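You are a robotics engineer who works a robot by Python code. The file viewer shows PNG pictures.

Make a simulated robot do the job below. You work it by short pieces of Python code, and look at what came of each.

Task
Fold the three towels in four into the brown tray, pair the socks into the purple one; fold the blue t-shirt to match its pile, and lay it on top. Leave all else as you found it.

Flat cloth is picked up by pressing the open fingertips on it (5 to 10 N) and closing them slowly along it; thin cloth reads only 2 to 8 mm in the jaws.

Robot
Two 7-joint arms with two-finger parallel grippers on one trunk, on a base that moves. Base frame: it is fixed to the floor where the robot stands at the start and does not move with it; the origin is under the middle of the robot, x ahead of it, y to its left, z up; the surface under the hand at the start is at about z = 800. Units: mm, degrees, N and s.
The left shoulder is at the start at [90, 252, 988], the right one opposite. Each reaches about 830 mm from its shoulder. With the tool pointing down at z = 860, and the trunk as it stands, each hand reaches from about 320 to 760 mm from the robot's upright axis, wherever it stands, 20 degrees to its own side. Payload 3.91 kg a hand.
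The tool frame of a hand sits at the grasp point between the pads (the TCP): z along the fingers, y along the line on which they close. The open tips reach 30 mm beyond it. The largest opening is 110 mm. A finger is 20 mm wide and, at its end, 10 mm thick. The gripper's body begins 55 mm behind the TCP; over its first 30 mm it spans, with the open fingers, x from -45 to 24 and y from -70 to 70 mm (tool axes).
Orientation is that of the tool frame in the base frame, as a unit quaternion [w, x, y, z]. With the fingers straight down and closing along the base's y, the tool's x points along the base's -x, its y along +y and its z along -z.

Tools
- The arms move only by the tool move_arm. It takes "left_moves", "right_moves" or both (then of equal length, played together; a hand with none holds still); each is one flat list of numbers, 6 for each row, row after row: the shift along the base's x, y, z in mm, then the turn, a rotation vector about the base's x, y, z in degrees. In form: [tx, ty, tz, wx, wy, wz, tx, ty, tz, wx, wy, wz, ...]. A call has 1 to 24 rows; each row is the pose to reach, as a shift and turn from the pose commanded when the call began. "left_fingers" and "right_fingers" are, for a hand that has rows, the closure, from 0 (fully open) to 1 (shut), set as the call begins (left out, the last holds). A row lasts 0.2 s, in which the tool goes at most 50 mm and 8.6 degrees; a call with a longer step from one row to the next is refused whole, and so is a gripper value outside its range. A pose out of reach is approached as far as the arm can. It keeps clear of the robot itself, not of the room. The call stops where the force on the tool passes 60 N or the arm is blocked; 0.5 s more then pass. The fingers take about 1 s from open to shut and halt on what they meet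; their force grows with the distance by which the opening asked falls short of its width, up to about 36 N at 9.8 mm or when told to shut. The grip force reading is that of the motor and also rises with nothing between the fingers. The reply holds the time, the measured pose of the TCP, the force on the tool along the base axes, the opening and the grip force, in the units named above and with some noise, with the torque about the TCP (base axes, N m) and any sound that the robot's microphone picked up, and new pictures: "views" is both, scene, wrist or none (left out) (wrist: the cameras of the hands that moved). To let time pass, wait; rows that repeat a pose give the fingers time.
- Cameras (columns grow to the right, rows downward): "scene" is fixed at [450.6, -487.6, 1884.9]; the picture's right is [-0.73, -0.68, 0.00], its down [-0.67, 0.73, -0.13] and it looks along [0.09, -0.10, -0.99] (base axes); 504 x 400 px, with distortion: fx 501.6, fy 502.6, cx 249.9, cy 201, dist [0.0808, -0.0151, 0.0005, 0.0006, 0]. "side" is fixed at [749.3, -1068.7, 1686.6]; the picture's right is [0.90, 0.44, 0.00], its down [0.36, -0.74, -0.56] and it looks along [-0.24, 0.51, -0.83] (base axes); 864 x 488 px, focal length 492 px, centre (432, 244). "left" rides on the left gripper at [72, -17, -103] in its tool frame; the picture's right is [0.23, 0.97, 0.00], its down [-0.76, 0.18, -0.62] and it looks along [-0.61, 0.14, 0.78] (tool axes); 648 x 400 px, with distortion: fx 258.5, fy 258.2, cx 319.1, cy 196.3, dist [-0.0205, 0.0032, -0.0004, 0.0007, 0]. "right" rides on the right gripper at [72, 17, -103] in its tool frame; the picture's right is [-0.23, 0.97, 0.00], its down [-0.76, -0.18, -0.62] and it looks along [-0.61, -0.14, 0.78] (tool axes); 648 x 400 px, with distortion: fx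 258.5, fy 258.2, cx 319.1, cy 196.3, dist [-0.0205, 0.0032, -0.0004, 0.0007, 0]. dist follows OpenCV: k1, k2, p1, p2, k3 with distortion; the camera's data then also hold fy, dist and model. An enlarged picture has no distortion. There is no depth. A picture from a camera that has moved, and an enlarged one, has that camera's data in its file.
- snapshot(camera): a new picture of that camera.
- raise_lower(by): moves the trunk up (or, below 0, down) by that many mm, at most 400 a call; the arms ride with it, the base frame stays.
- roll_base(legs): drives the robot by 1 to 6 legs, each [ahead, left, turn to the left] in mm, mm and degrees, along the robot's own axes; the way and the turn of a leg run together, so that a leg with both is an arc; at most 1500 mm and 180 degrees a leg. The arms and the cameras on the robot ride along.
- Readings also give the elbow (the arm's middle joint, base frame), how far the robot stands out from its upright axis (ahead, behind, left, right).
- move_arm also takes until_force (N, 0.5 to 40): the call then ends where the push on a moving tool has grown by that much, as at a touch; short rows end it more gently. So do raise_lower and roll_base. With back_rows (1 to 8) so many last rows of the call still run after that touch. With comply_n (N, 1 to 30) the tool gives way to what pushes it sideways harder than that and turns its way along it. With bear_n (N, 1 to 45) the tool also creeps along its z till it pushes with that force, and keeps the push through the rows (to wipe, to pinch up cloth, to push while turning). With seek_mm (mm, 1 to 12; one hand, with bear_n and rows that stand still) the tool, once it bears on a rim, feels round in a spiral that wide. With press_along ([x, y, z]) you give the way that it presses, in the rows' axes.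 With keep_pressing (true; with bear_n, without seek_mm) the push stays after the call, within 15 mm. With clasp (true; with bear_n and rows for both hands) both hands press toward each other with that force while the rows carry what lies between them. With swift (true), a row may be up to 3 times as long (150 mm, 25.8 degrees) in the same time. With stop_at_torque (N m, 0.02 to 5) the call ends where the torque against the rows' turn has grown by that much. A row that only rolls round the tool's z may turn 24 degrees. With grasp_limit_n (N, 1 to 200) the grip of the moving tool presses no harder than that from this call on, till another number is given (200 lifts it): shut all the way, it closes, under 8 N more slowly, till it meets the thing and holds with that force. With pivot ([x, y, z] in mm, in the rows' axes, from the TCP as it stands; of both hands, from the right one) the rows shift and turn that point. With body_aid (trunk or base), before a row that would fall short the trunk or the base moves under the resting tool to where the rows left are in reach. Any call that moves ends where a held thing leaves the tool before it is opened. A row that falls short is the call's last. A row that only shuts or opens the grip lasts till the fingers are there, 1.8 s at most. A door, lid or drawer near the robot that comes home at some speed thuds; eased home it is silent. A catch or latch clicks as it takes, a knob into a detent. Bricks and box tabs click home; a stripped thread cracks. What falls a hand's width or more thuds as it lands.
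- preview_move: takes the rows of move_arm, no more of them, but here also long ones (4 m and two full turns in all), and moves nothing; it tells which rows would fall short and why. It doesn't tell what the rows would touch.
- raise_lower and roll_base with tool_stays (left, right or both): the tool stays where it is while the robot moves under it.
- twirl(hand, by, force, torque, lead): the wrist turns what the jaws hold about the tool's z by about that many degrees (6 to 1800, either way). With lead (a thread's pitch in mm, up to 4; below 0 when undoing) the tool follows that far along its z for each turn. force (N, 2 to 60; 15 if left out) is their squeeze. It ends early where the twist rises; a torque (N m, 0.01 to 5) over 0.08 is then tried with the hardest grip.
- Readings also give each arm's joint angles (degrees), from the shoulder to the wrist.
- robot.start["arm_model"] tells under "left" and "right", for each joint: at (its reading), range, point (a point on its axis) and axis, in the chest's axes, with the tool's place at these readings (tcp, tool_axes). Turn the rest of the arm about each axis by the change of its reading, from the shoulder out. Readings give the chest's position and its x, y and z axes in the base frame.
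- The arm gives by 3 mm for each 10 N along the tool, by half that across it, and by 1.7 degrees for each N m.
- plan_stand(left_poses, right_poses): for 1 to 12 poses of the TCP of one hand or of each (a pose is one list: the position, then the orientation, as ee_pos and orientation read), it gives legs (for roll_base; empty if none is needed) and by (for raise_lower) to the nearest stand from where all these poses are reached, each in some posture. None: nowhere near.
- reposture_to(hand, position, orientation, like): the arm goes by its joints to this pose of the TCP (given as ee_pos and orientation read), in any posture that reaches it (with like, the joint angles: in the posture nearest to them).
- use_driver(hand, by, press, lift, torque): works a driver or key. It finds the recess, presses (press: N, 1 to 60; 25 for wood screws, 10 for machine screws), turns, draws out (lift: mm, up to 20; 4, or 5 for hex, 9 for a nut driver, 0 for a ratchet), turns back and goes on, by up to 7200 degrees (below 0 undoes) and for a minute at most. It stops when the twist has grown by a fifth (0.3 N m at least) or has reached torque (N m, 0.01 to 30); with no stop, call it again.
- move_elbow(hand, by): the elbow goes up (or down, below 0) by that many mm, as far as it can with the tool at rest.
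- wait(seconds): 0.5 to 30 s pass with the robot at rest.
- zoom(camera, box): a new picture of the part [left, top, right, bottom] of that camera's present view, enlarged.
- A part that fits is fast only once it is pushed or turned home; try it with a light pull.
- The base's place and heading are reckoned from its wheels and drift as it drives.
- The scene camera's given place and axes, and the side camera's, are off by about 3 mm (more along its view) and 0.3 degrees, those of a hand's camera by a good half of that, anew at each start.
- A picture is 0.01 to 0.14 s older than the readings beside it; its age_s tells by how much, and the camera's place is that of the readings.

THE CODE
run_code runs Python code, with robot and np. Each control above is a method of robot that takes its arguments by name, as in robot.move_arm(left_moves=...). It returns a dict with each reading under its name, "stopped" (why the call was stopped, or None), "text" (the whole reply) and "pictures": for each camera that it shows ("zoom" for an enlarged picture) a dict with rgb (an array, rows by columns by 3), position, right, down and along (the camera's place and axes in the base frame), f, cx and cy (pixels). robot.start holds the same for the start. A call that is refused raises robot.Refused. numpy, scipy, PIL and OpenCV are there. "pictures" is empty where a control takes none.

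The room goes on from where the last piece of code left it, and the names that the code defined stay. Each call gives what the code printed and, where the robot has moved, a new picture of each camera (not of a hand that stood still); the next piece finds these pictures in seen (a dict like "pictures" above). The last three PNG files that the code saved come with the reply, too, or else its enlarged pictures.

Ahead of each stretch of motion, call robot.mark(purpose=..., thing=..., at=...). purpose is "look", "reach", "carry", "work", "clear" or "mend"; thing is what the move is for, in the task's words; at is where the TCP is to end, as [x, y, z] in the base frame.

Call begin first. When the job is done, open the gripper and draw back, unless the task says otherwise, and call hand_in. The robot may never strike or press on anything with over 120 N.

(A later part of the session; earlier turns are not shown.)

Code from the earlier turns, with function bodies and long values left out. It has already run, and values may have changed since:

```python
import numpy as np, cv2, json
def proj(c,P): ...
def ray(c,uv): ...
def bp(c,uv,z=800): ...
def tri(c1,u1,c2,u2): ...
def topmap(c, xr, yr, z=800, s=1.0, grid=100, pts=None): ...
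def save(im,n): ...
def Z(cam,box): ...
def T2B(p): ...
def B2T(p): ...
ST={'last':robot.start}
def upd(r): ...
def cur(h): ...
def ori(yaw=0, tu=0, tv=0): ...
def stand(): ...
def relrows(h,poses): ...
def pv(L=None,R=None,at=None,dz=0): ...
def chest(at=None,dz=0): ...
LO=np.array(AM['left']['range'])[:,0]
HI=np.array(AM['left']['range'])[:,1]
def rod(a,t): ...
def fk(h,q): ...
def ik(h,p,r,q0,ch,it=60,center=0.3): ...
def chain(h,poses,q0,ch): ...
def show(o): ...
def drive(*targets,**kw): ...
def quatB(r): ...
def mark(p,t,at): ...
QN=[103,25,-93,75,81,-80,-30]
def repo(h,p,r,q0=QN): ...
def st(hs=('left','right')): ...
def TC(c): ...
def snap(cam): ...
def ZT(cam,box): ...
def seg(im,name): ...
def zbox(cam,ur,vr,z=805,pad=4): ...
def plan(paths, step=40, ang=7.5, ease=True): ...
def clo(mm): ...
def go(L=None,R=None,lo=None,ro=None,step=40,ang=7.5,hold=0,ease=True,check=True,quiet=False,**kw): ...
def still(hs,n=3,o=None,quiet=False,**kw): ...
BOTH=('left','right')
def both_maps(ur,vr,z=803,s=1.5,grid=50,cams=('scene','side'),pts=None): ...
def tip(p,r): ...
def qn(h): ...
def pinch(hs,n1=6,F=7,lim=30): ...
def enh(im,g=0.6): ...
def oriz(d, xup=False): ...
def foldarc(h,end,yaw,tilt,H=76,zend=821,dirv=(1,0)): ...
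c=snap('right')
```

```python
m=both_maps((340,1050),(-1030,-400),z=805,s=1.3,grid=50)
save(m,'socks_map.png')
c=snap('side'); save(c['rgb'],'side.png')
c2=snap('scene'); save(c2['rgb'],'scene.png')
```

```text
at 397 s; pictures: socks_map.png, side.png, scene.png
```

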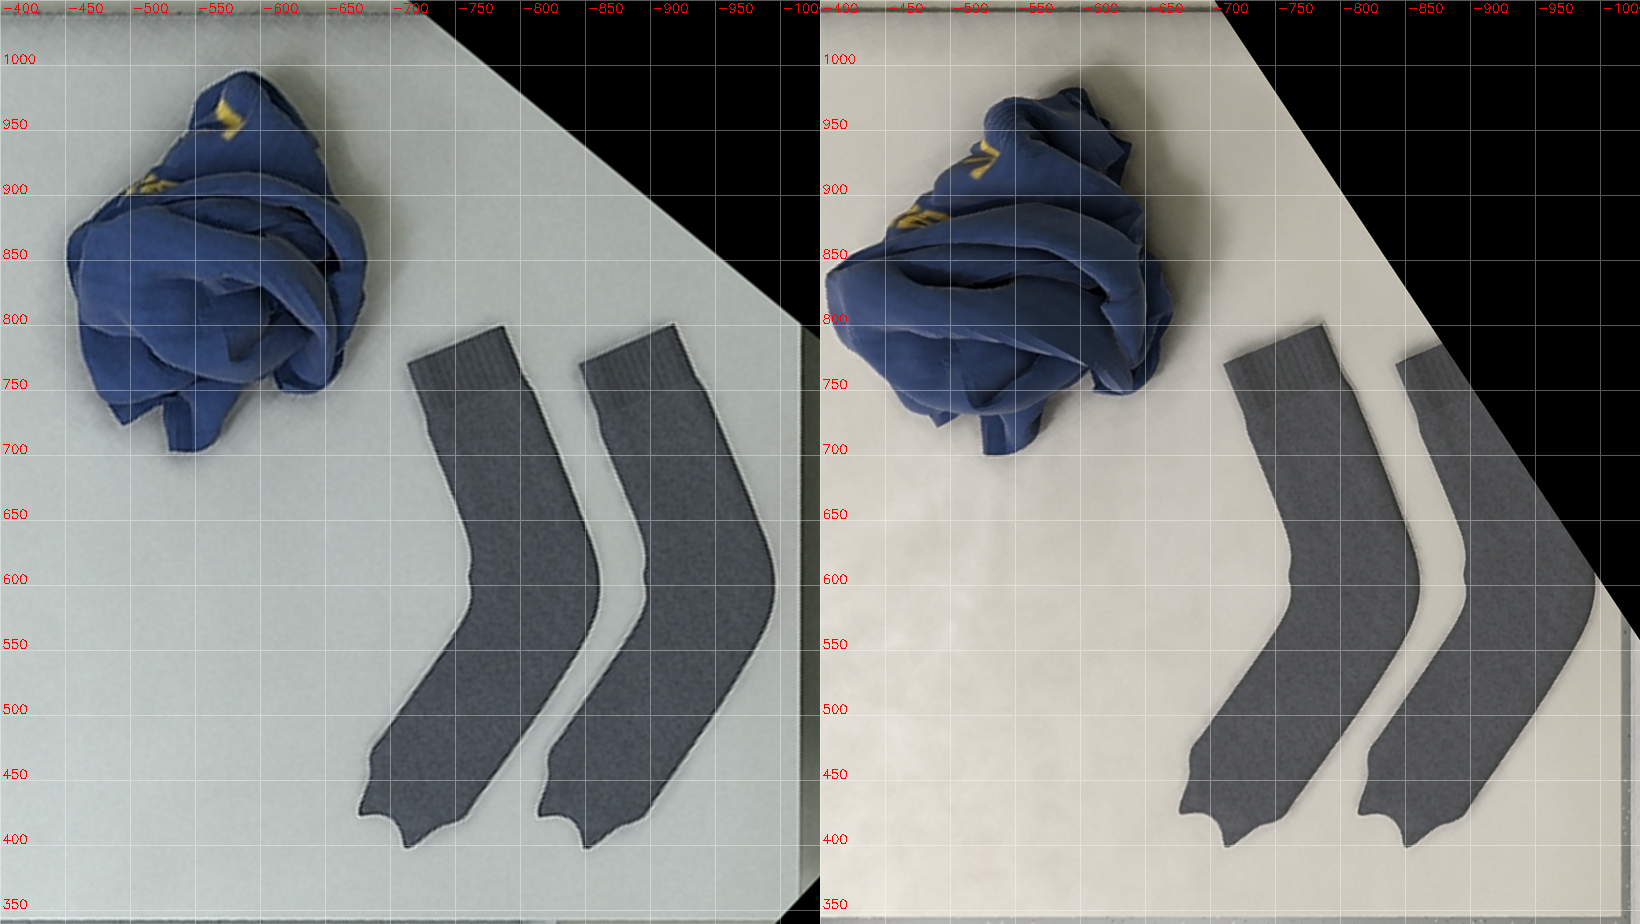

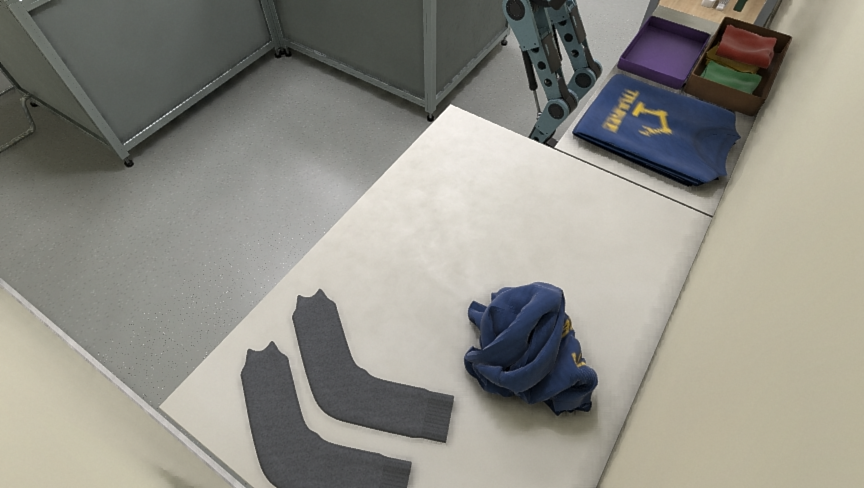

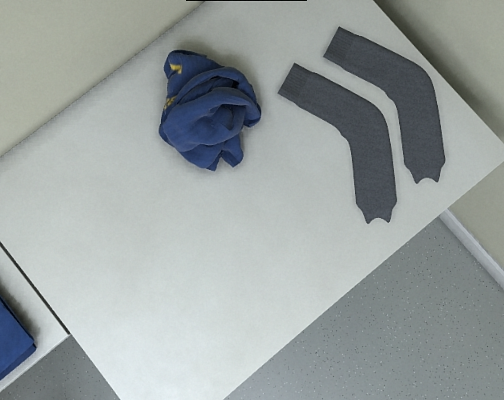

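```python
r=ST['last']; print({k:r[k] for k in r if k not in('pictures','text')})
print(r['text'])
z=Z('side',[440,0,660,170]); save(z['rgb'],'legs.png')
print(QN,LO,HI)
```

```text
{'stopped': None, 'time': 396.7, 'left_ee_pos': [932.3, 800.1, 985.1], 'left_orientation': [0.003, 0.24, 0.971, 0.001], 'left_ft_force': [0.6, 0.6, 0.4], 'left_wrist_torque': [-0.09, 0.08, 0.0], 'left_opening': 79.4, 'left_grasp_force': 0.1, 'left_joint angles': [120.2, 57.0, -91.6, 121.9, 93.3, -90.6, 45.3], 'left_elbow': [813.1, 1085.0, 1169.0], 'right_ee_pos': [936.8, 436.3, 990.3], 'right_orientation': [0.001, 0.068, 0.998, -0.001], 'right_ft_force': [0.1, 0.0, 0.6], 'right_wrist_torque': [0.0, 0.0, -0.01], 'right_opening': 50.5, 'right_grasp_force': 0.0, 'right_joint angles': [120.1, 30.5, -91.2, 103.4, 94.2, -90.3, 72.6], 'right_elbow': [778.9, 172.0, 1176.8], "right joints allow a turn about the tool's z of": [100.0, -240.0], 'trunk travel left (down, up)': [-414.0, 100.0], 'robot x, y, heading': [477.4, 611.5, -8.3], 'stands out': [520.0, 280.0, 580.0, 460.0], 'chest position': [518.8, 607.7, 1160.8], 'chest axes': [[0.8951, -0.1282, -0.427], [0.1418, 0.9899, 0.0002], [0.4227, -0.0607, 0.9042]]}
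time: 396.7
left_ee_pos: [932.3, 800.1, 985.1]
left_orientation: [0.003, 0.24, 0.971, 0.001]
left_ft_force: [0.6, 0.6, 0.4]
left_wrist_torque: [-0.09, 0.08, 0.0]
left_opening: 79.4
left_grasp_force: 0.1
left_joint angles: [120.2, 57.0, -91.6, 121.9, 93.3, -90.6, 45.3]
left_elbow: [813.1, 1085.0, 1169.0]
right_ee_pos: [936.8, 436.3, 990.3]
right_orientation: [0.001, 0.068, 0.998, -0.001]
right_ft_force: [0.1, 0.0, 0.6]
right_wrist_torque: [0.0, 0.0, -0.01]
right_opening: 50.5
right_grasp_force: 0.0
right_joint angles: [120.1, 30.5, -91.2, 103.4, 94.2, -90.3, 72.6]
right_elbow: [778.9, 172.0, 1176.8]
right joints allow a turn about the tool's z of: [100.0, -240.0]
trunk travel left (down, up): [-414.0, 100.0]
robot x, y, heading: [477.4, 611.5, -8.3]
stands out: [520.0, 280.0, 580.0, 460.0]
chest position: [518.8, 607.7, 1160.8]
chest axes: [[0.8951, -0.1282, -0.427], [0.1418, 0.9899, 0.0002], [0.4227, -0.0607, 0.9042]]
[103, 25, -93, 75, 81, -80, -30] [ -66.  -23. -147.    2. -164. -115. -172.] [170. 147. 147. 144. 164. 115. 172.]
at 397 s; pictures: legs.png
```

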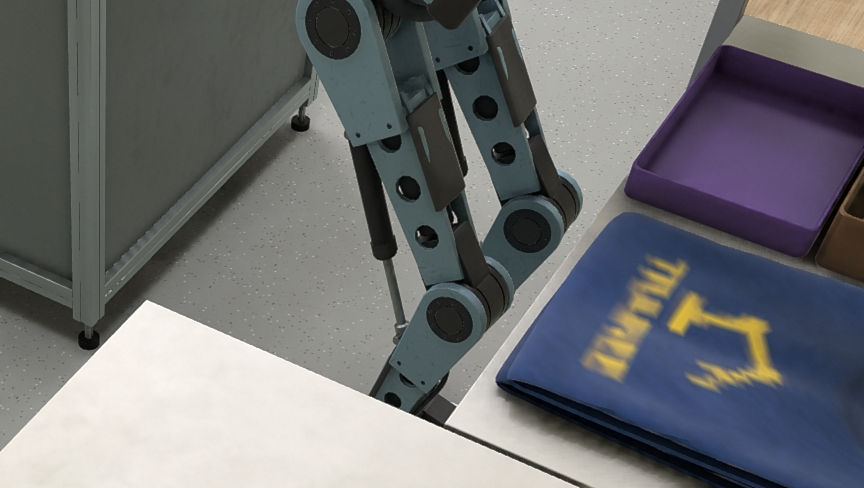

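```python
c=snap('side')
for name,uv in [('hip',(524,6.4)),('hipfront',(538,8)),('knee',(554.6,81)),('kneefront',(564,81))]:
    d=ray(c,np.array(uv)); d=np.array(d).reshape(-1)[-3:]
    o=np.array(c['position'])
    for v in (470,520):
        t=(v-o[1])/d[1]; print(name,v,np.round(o+t*d))
# sock poses
cuff2=np.array([752,-897]); toe2=np.array([452,-863]); dv=np.array([0,135])
def P(q,z): return np.array([q[0],q[1],z],float)
qL=ST['last']['left_joint angles']; qR=ST['last']['right_joint angles']
for at in [(170,-520,-45),(190,-520,-45),(190,-500,-50),(180,-560,-40),(200,-560,-45)]:
  for dz in (0,-100):
    ch=chest(at,dz)
    print(at,dz)
    oL=ori(-90+20,0,0); oR=ori(90-35-180+180,0,0)
    show(chain('left',[(P(cuff2,832),ori(-70)),(P(cuff2+dv*0.4,930),ori(-70)),(P(cuff2+dv,835),ori(-70))],qL,ch))
    show(chain('right',[(P(toe2,832),ori(-125+180)),(P(toe2+dv*0.4,930),ori(55)),(P(toe2+dv,835),ori(55))],qR,ch))
```

```text
hip 470 [293. 470. 811.]
hip 520 [272. 520. 780.]
hipfront 470 [341. 470. 821.]
hipfront 520 [322. 520. 790.]
knee 470 [450. 470. 591.]
knee 520 [435. 520. 553.]
kneefront 470 [483. 470. 605.]
kneefront 520 [469. 520. 567.]
(170, -520, -45) 0
    [103  -2 -87  16  83 -79  -7] err 0 margin 14 [ 590. -641. 1083.]
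    [115  21 -96  59  93 -84  13] err 0 margin 31 [ 684. -543. 1148.]
    [105  35 -96  77  84 -77  18] err 0 margin 38 [ 711. -465. 1098.]
    [ 106   20 -101  101   78  -78  -17] err 0 margin 37 [  199. -1025.  1094.]
    [ 120   15 -100  109   91  -80   -7] err 0 margin 35 [  226. -1013.  1172.]
    [ 105    5 -103  106   77  -79    3] err 0 margin 28 [ 270. -969. 1088.]
(170, -520, -45) -100
    [120  12 -94  46  92 -86   9] err 0 margin 29 [ 666. -601. 1045.]
    [133  24 -99  65 101 -91  16] err 0 margin 24 [ 700. -539. 1112.]
    [123  39 -97  87  91 -84  22] err 0 margin 31 [ 733. -456. 1058.]
    [125  22 -99 109  90 -82 -13] err 0 margin 33 [  207. -1046.  1067.]
    [136  16 -93 111 103 -86  -6] err 0 margin 29 [  229. -1022.  1134.]
    [126   5 -98 113  90 -81   8] err 0 margin 28 [ 288. -985. 1073.]
(190, -520, -45) 0
    [103   4 -91  33  85 -79   4] err 0 margin 27 [ 639. -616. 1083.]
    [116  22 -97  64  93 -84  17] err 0 margin 31 [ 706. -539. 1151.]
    [105  35 -96  81  84 -77  22] err 0 margin 38 [ 731. -463. 1099.]
    [ 106   23 -102  106   77  -78  -15] err 0 margin 37 [  205. -1033.  1094.]
    [ 120   18 -101  113   91  -80   -5] err 0 margin 31 [  234. -1021.  1173.]
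    [ 106    7 -104  110   76  -79    6] err 0 margin 30 [ 282. -977. 1089.]
(190, -520, -45) -100
    [121  13 -95  52  93 -85  14] err 0 margin 30 [ 691. -596. 1047.]
    [133  24 -98  70 101 -90  20] err 0 margin 25 [ 721. -536. 1114.]
    [123  39 -97  91  91 -84  26] err 0 margin 31 [ 753. -455. 1059.]
    [125  25 -99 114  89 -82 -11] err 0 margin 30 [  213. -1053.  1067.]
    [136  19 -93 115 103 -86  -4] err 0 margin 29 [  237. -1030.  1134.]
    [126   6 -99 117  90 -81  11] err 0 margin 27 [ 300. -992. 1074.]
(190, -500, -50) 0
    [104  11 -91  38  86 -79   7] err 0 margin 34 [ 657. -610. 1084.]
    [116  27 -97  67  93 -84  19] err 0 margin 31 [ 718. -538. 1152.]
    [105  40 -96  83  83 -77  24] err 0 margin 38 [ 743. -463. 1100.]
    [ 106   18 -101   99   79  -78  -22] err 0 margin 37 [  185. -1001.  1094.]
    [ 120   14 -100  107   91  -80  -12] err 0 margin 35 [ 209. -993. 1172.]
    [ 105    4 -103  106   76  -80   -1] err 0 margin 27 [ 252. -955. 1088.]
(190, -500, -50) -100
    [121  19 -95  55  93 -85  16] err 0 margin 30 [ 703. -593. 1048.]
    [133  29 -99  72 100 -90  22] err 0 margin 25 [ 732. -535. 1112.]
    [123  45 -97  93  91 -84  28] err 0 margin 31 [ 763. -455. 1057.]
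    [125  20 -99 107  90 -82 -18] err 0 margin 33 [  191. -1022.  1067.]
    [136  15 -93 110 103 -86 -11] err 0 margin 29 [  211. -1002.  1134.]
    [126   4 -98 113  90 -81   4] err 0 margin 27 [ 269. -972. 1073.]
(180, -560, -40) 0
    [103   4 -91  36  85 -79   3] err 0 margin 27 [ 635. -618. 1083.]
    [116  20 -97  65  94 -84  14] err 0 margin 31 [ 693. -542. 1152.]
    [105  34 -97  81  84 -77  18] err 0 margin 38 [ 713. -465. 1099.]
    [ 106   24 -103  111   76  -78   -5] err 0 margin 33 [  236. -1071.  1094.]
    [ 120   17 -101  117   90  -80    4] err 0 margin 27 [  271. -1053.  1175.]
    [ 105    5 -104  111   75  -80   14] err 0 margin 28 [ 318. -999. 1087.]
(180, -560, -40) -100
    [121  12 -96  54  93 -85  12] err 0 margin 30 [ 682. -598. 1048.]
    [133  23 -98  71 101 -90  17] err 0 margin 25 [ 707. -538. 1115.]
    [124  38 -98  90  91 -83  22] err 0 margin 32 [ 734. -456. 1060.]
    [125  25 -99 119  89 -82  -1] err 0 margin 25 [  248. -1090.  1068.]
    [136  18 -92 119 103 -86   5] err 0 margin 25 [  274. -1061.  1136.]
    [126   4 -99 118  90 -81  19] err 0 margin 26 [  339. -1011.  1074.]
(200, -560, -45) 0
    [104  17 -94  56  85 -78  15] err 0 margin 37 [ 696. -601. 1088.]
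    [117  30 -98  78  93 -83  22] err 0 margin 32 [ 735. -537. 1156.]
    [105  42 -97  91  82 -77  25] err 0 margin 38 [ 749. -463. 1101.]
    [ 106   20 -103  110   76  -78   -7] err 0 margin 34 [  229. -1065.  1093.]
    [ 120   14 -100  116   90  -80    2] err 0 margin 28 [  264. -1047.  1175.]
    [ 105    2 -104  112   74  -81   13] err 0 margin 25 [ 310. -996. 1083.]
(200, -560, -45) -100
    [122  22 -97  69  93 -84  21] err 0 margin 31 [ 730. -591. 1053.]
    [134  32 -98  82 101 -90  25] err 0 margin 25 [ 747. -535. 1115.]
    [123  46 -97 100  90 -84  29] err 0 margin 31 [ 768. -456. 1058.]
    [125  21 -99 118  89 -81  -3] err 0 margin 26 [  241. -1083.  1069.]
    [136  14 -91 119 104 -85   4] err 0 margin 25 [  267. -1055.  1137.]
    [126   1 -98 118  90 -81  18] err 0 margin 24 [  332. -1008.  1073.]
at 397 s; pictures: none, as the robot has not moved
```

```python
mark('reach','the socks',[752,-897,900])
s0=stand()
r=drive((215,250,-20))
s1=stand(); d=s1[:2]-s0[:2]; dc=np.array([215,250])-s0[:2]
print('dir got',np.degrees(np.arctan2(d[1],d[0])),'asked',np.degrees(np.arctan2(dc[1],dc[0])),np.linalg.norm(d),np.linalg.norm(dc))
ang_err=np.degrees(np.arctan2(d[1],d[0]))-np.degrees(np.arctan2(dc[1],dc[0]))
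TWIST=ang_err<-5
print('twist',TWIST)
def drive2(*targets,**kw):
    s=stand(); legs=[]
    for t in targets:
        d=np.array(t[:2])-s[:2]; th=np.radians(t[2]-s[2]); h=np.radians(s[2])
        if TWIST and abs(th)>1e-3:
            h+=th/2; d=d*(th/2)/np.sin(th/2)
        legs.append([float(d[0]*np.cos(h)+d[1]*np.sin(h)),float(-d[0]*np.sin(h)+d[1]*np.cos(h)),float(t[2]-s[2])]); s=np.array(t,float)
    r=upd(robot.roll_base(legs=legs,**kw)); print('drive',np.round(legs),r['stopped'],'-> stand',stand()); return r
print(r['text'][:300])
```

```text
drive [[-171. -422.  -20.]] None -> stand [153.9 304.7 -20. ]
dir got -122.83268880761912 asked -112.58843133156103 435.4988059685124 455.58158834819795
twist True
time: 400.7
left_ee_pos: [680.6, 299.8, 985.5]
left_orientation: [0.003, 0.404, 0.915, 0.001]
left_ft_force: [1.0, 0.0, 0.4]
left_wrist_torque: [0.0, 0.13, 0.0]
left_opening: 79.4
left_grasp_force: 0.1
left_joint angles: [120.2, 56.9, -91.6, 121.9, 93.3, -90.7, 45.3]
left_elbow: [666.0, 609.1, 1169.
at 401 s; pictures: scene, right, left, side
```

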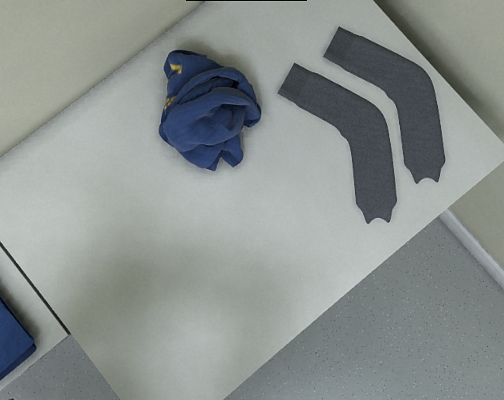

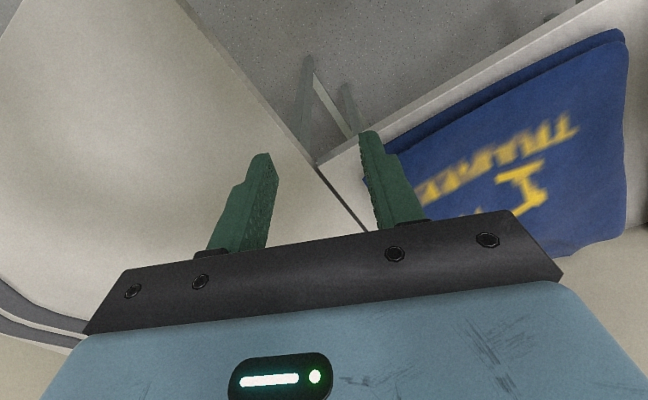

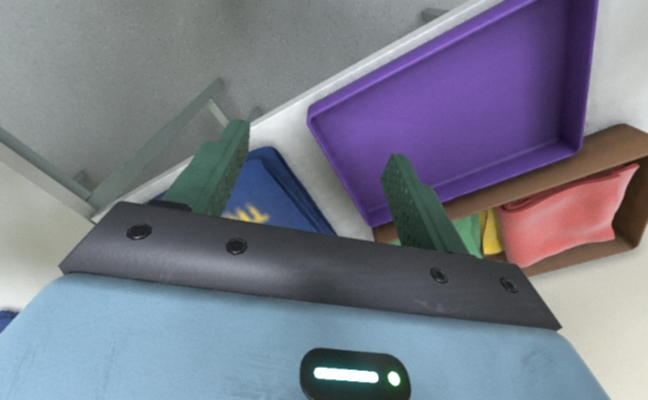

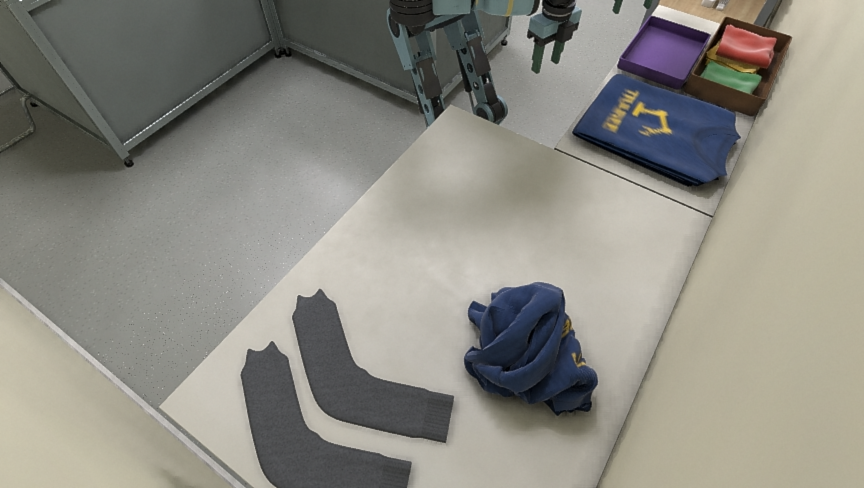

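```python
drive=drive2
r=drive((155,-100,-36),(185,-490,-52))
st()
print(r['stands out'], r['right_elbow'], B2T(r['right_elbow']))
```

```text
drive [[ 192. -358.  -16.]
 [ 293. -261.  -16.]] None -> stand [ 196.6 -491.3  -51.4]
left p [ 660.  -660.9  985.5] z-axis [   1.   -1. -100.] F [ 1.2 -0.3  0.6] open 79.4 grip 0.1 q [120  57 -92 122  93 -91  45]
right p [ 415.2 -929.8  990.5] z-axis [  -0.   -0. -100.] F [ 0.  -0.1  0.4] open 50.5 grip 0.1 q [120  30 -91 103  94 -90  72]
[520.0, 280.0, 580.0, 450.0] [-19.9, -1023.1, 1177.1] [  119.1 -1016.3  1177.1]
at 407 s; pictures: scene, right, left, side
```

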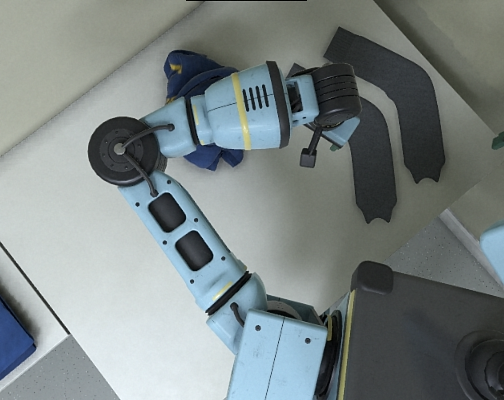

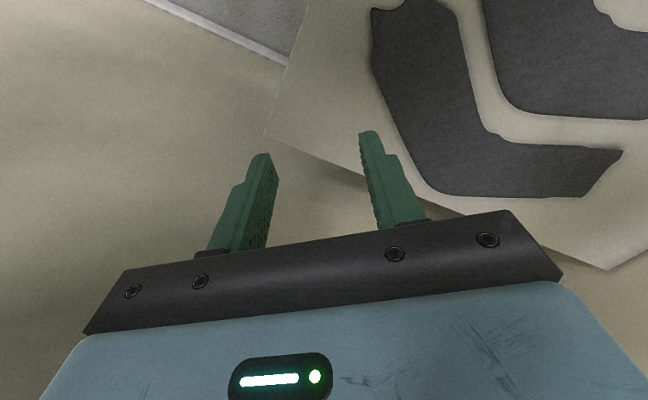

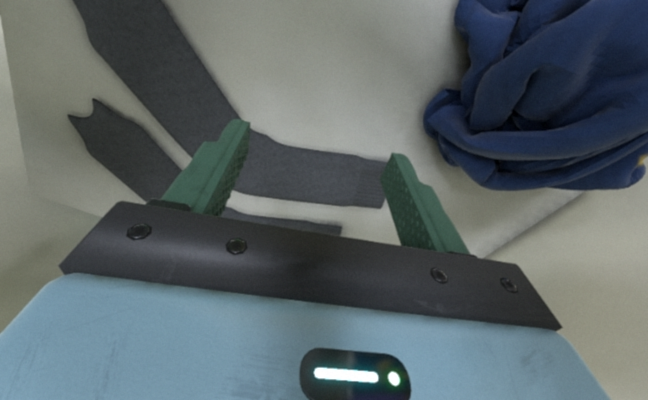

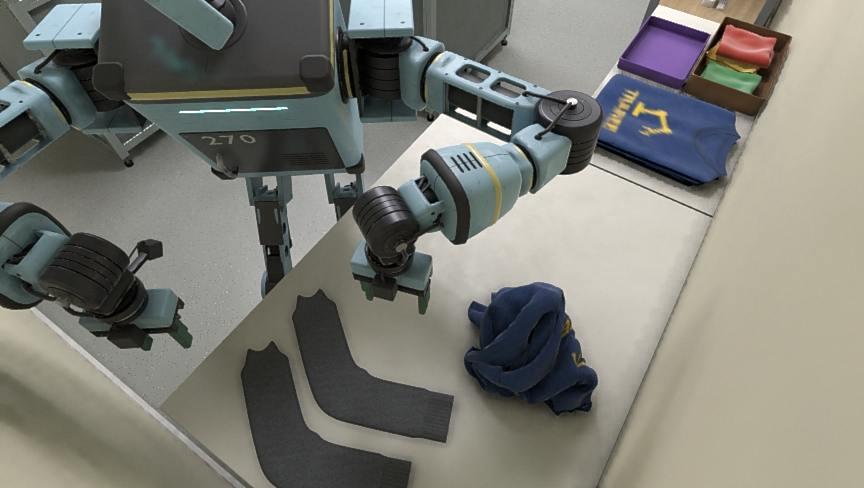

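```python
m=both_maps((340,860),(-1040,-620),z=802,s=1.6,grid=50,cams=('left','right'))
save(enh(m,0.8) if False else m,'m.png')
c=snap('right')
for uv in [(287,62),(150,2)]: 
    print('baseboard top/bottom',bp(c,np.array(uv,float),0),bp(c,np.array(uv,float),80))
c=snap('scene')
print(bp(c,np.array((445,222.)),0),bp(c,np.array((500,290.)),0))
```

```text
baseboard top/bottom [  362.5 -1108.9     0. ] [  364.1 -1090.9    80. ]
baseboard top/bottom [ -130.9 -1138.3     0. ] [  -93.3 -1118.1    80. ]
[  181.3 -1090.1     0. ] [ -123.7 -1073.      0. ]
at 407 s; pictures: m.png
```

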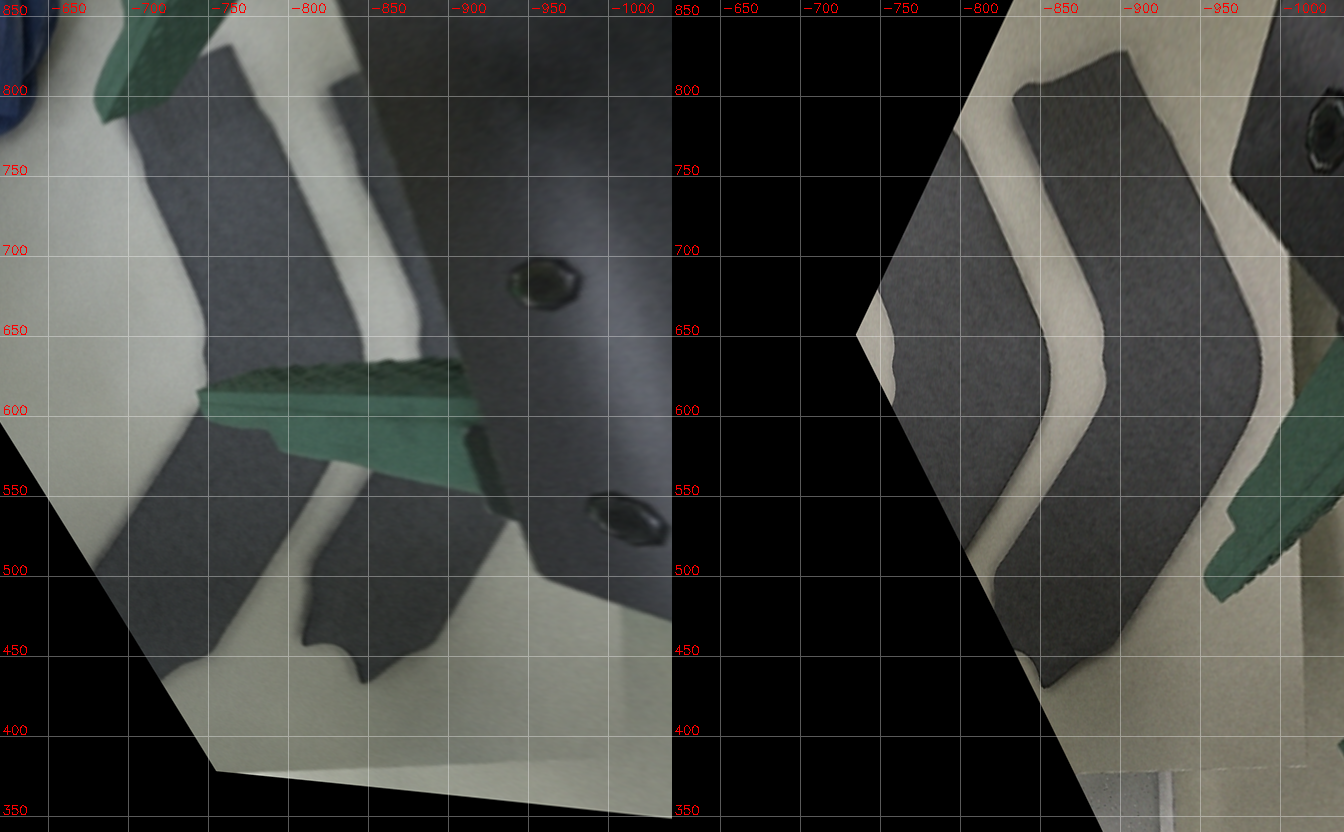

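```python
cuff2=np.array([783,-878.]); toe2=np.array([485,-862.])
print(pv(L=[(P(cuff2,830),ori(-68))],R=[(P(toe2,830),ori(58))]))
mark('reach','the far sock',P(cuff2,831))
r=go(L=[(P(cuff2+[-8,8],885),ori(-68))],R=[(P(toe2,885),ori(58))],lo=44,ro=44,ang=8)
print(B2T(r['right_elbow']))
m=both_maps((380,880),(-1020,-680),z=802,s=1.8,grid=50,cams=('left','right'),pts=[cuff2,toe2])
save(m,'m.png')
```

```text
every row is in reach
left p [ 774.7 -871.5  884.8] z-axis [  -0.    1. -100.] F [1.  0.1 0.5] open 43.7 grip 0.0 q [109  19 -92  49  88 -83  14]
right p [ 485.3 -863.4  884.2] z-axis [  -0.   -0. -100.] F [-0.1 -0.2  0.5] open 43.3 grip 0.1 q [111  14 -98  93  85 -82 -29]
[ 205.2 -982.4 1122.1]
at 410 s; pictures: scene, right, left, side, m.png
```

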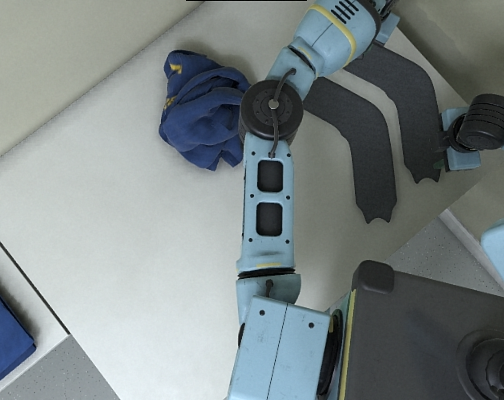

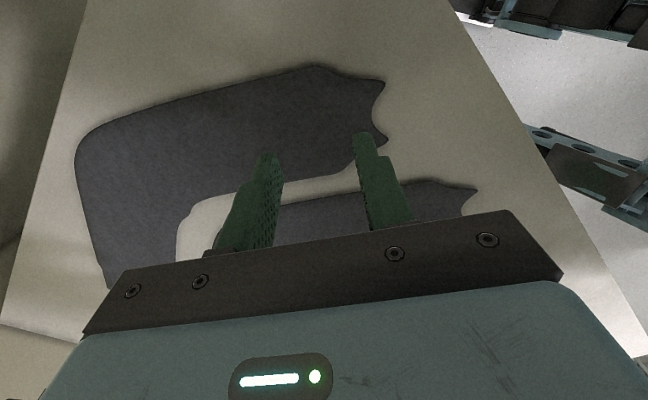

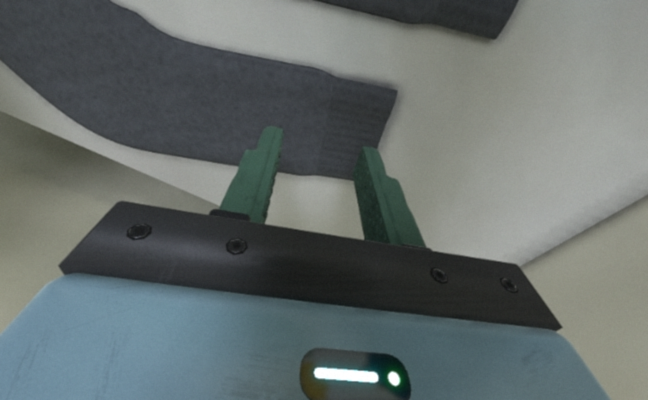

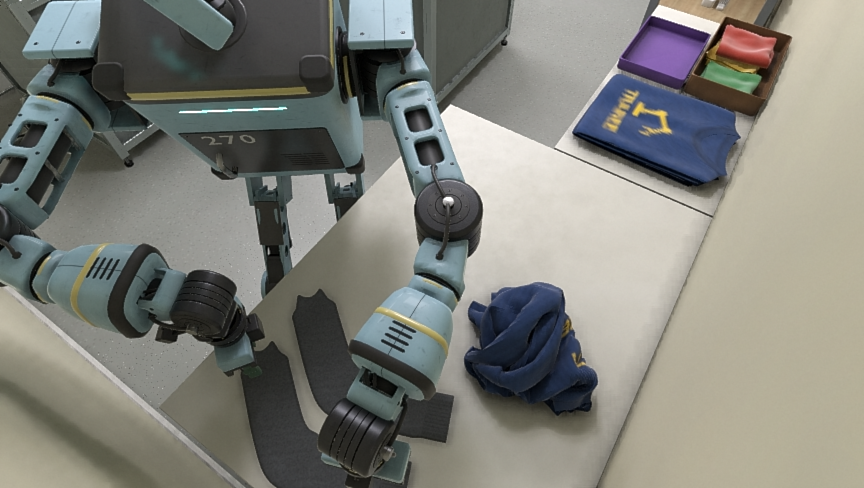

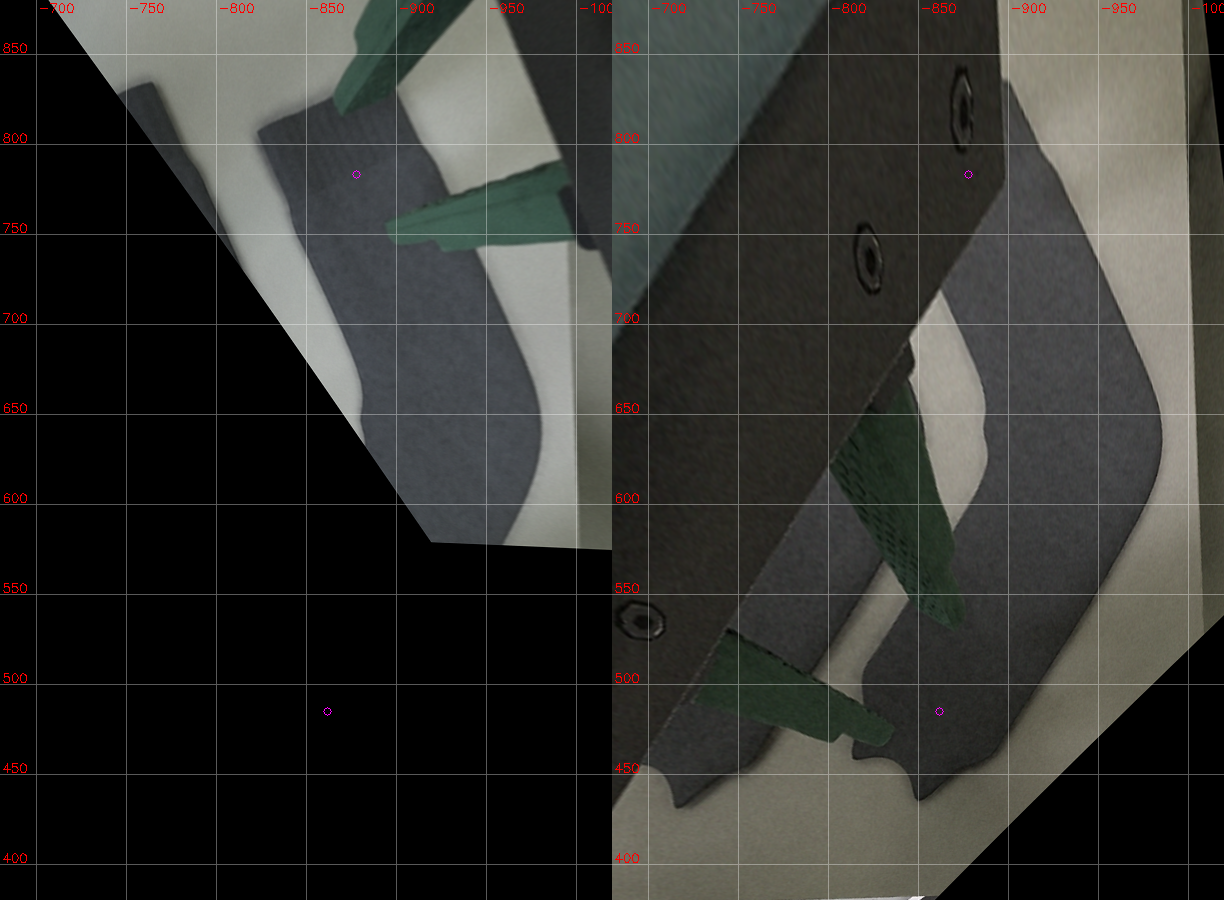

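```python
cuff2=np.array([787,-875.]); toe2=np.array([487,-862.])
go(L=[(P(cuff2,836),ori(-68))],R=[(P(toe2,836),ori(58))],step=25)
def bear(hs,n1=6,F=7):
    r=still(hs,n=n1,bear_n=F,quiet=True)
    for i in range(4):
        f=[-(B2T(r[h+'_ft_force'])@cur(h)[1].as_matrix()[:,2]) for h in hs]
        if min(f)>0.65*F: break
        r=still(hs,n=5,bear_n=F,quiet=True)
    st(hs); return r
def close_shift(shifts,F=7,lim=30,fr=(.25,.6,.9,1,1)):
    a={}
    for h,d in shifts.items():
        dB=T2B([d[0],d[1],0])
        a[h+'_moves']=[float(x) for f in fr for x in (*(f*dB),0,0,0)]; a[h+'_fingers']=1.0
    r=upd(robot.move_arm(**a,bear_n=F,grasp_limit_n=lim)); print(r['stopped']); st(tuple(shifts)); return r
bear(BOTH)
dl=-17*np.array([np.cos(np.radians(22)),np.sin(np.radians(22))]); dr=-17*np.array([np.cos(np.radians(148)),np.sin(np.radians(148))])
r=close_shift({'left':dl,'right':dr})
```

```text
left p [ 787.1 -875.   836. ] z-axis [  -0.   -0. -100.] F [ 1.2 -0.   0.7] open 43.7 grip 0.0 q [104  16 -92  39  87 -78   7]
right p [ 486.6 -861.9  836.2] z-axis [   0.   -0. -100.] F [0.1 0.1 0.4] open 43.3 grip 0.0 q [ 106   13 -100   91   80  -78  -30]
left p [ 787.5 -874.7  830.5] z-axis [   0.   -1. -100.] F [0.8 0.2 6.6] open 43.7 grip 0.1 q [104  15 -92  38  86 -78   6]
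right p [ 486.4 -862.3  829.4] z-axis [   1.   -0. -100.] F [-0.1 -0.6  7.7] open 43.3 grip 0.1 q [ 105   13 -100   90   80  -78  -30]
None
left p [ 771.8 -881.9  830.3] z-axis [   0.   -0. -100.] F [1.2 0.2 7.4] open 3.0 grip 33.8 q [103  14 -92  40  86 -78  10]
right p [ 501.2 -870.6  829.4] z-axis [   1.   -0. -100.] F [0.5 0.7 6. ] open 3.0 grip 36.1 q [ 105   12 -100   86   80  -78  -33]
at 415 s; pictures: scene, right, left, side
```

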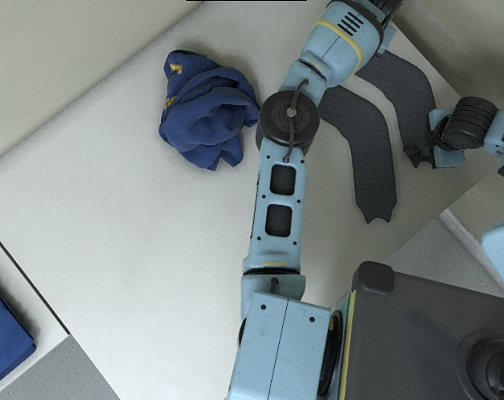

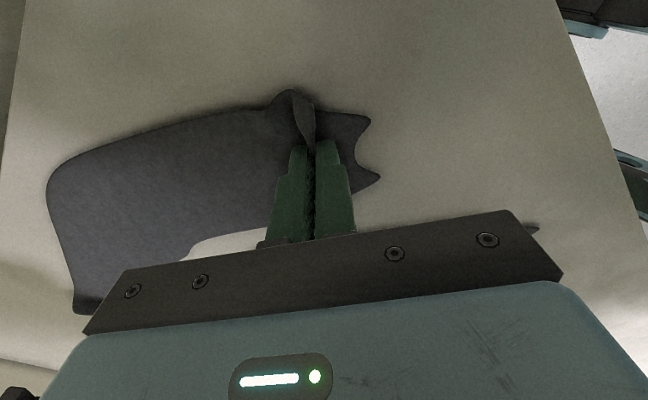

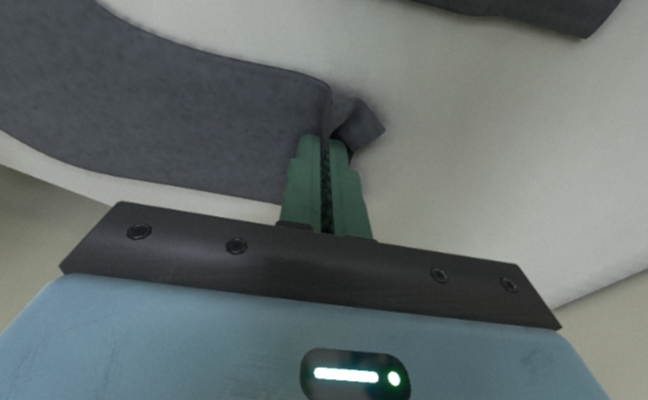

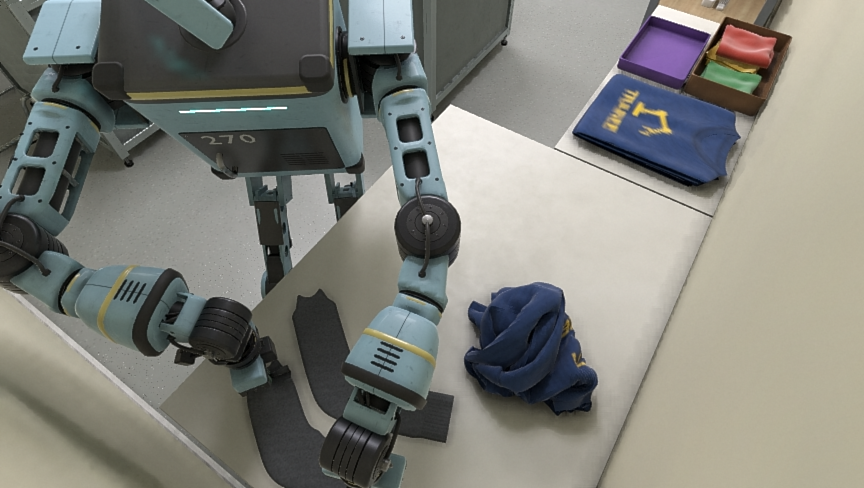

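```python
pL0=cur('left')[0].copy(); pR0=cur('right')[0].copy()
dL=np.array([0,132,0.]); dR=np.array([-4,134,0.])
mark('carry','the far sock onto the other sock',pL0+dL)
def both_at(f,h): return (pL0+f*dL+[0,0,h],ori(-68)),(pR0+f*dR+[0,0,h],ori(58))
W_=[both_at(f,h) for f,h in[(0.03,25),(0.15,65),(0.42,85)]]
go(L=[w[0] for w in W_],R=[w[1] for w in W_],step=22)
save(Z('side',[200,250,500,488])['rgb'],'z1.png')
save(Z('scene',[280,0,504,240])['rgb'],'z2.png')
```

```text
left p [ 771.6 -826.3  912.3] z-axis [  -0.    0. -100.] F [ 1.1 -0.1  0. ] open 3.0 grip 34.0 q [110  31 -90  68  87 -86  21]
right p [ 499.9 -814.9  911.9] z-axis [  -0.    1. -100.] F [ 0.3 -0.1  0.5] open 3.0 grip 35.8 q [112   9 -95  95  86 -85 -23]
at 417 s; pictures: scene, right, left, side, z1.png, z2.png
```

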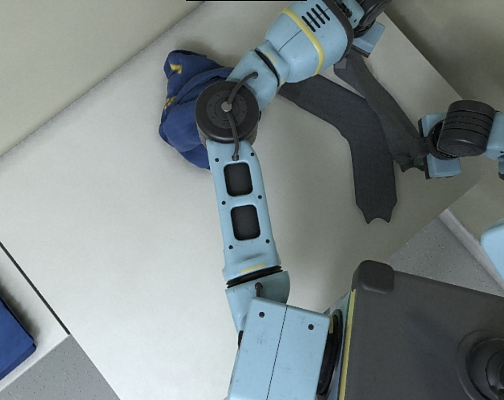

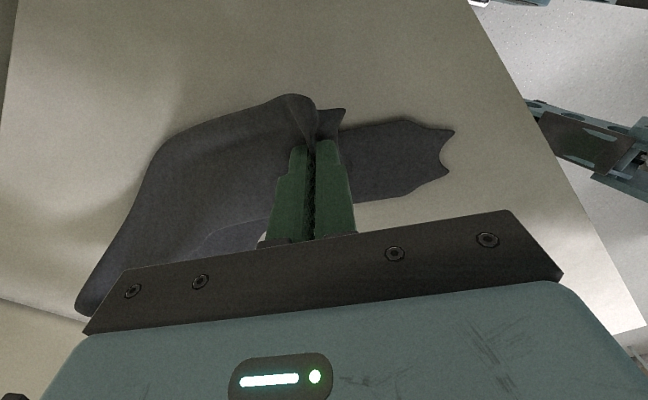

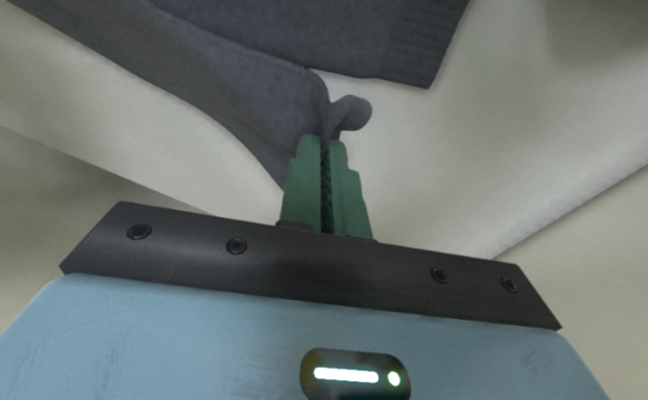

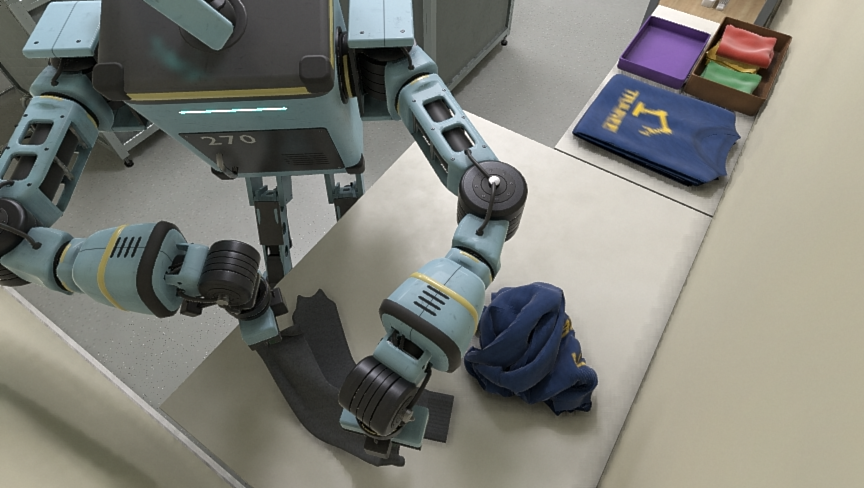

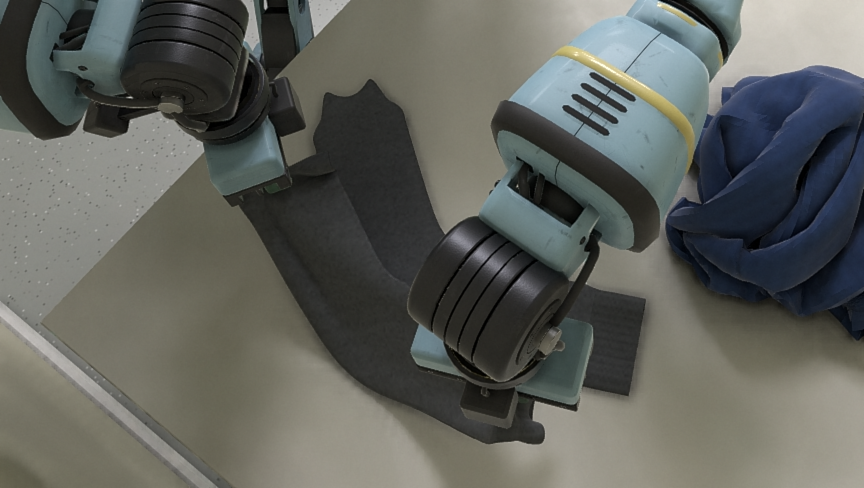

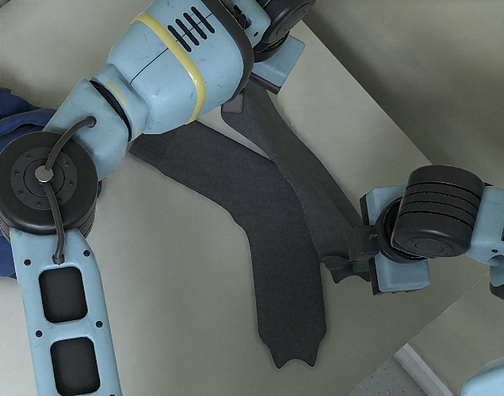

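```python
W_=[both_at(f,h) for f,h in[(0.62,80),(0.86,52),(1.0,20),(1.0,7)]]
go(L=[w[0] for w in W_],R=[w[1] for w in W_],step=18)
m=both_maps((380,880),(-900,-620),z=804,s=1.8,grid=50,cams=('left','right'))
save(m,'m.png')
save(Z('side',[200,250,500,488])['rgb'],'z1.png')
save(Z('scene',[280,0,504,240])['rgb'],'z2.png')
```

```text
left p [ 771.2 -749.9  836.7] z-axis [   0.    0. -100.] F [0.9 0.  0.6] open 3.0 grip 34.1 q [103  43 -93  83  83 -78  24]
right p [ 496.9 -736.2  835.7] z-axis [  -0.   -0. -100.] F [ 0.2 -0.1  0.9] open 3.0 grip 36.0 q [ 104    1 -101   95   78  -81  -12]
at 419 s; pictures: scene, right, left, side, m.png, z1.png, z2.png
```

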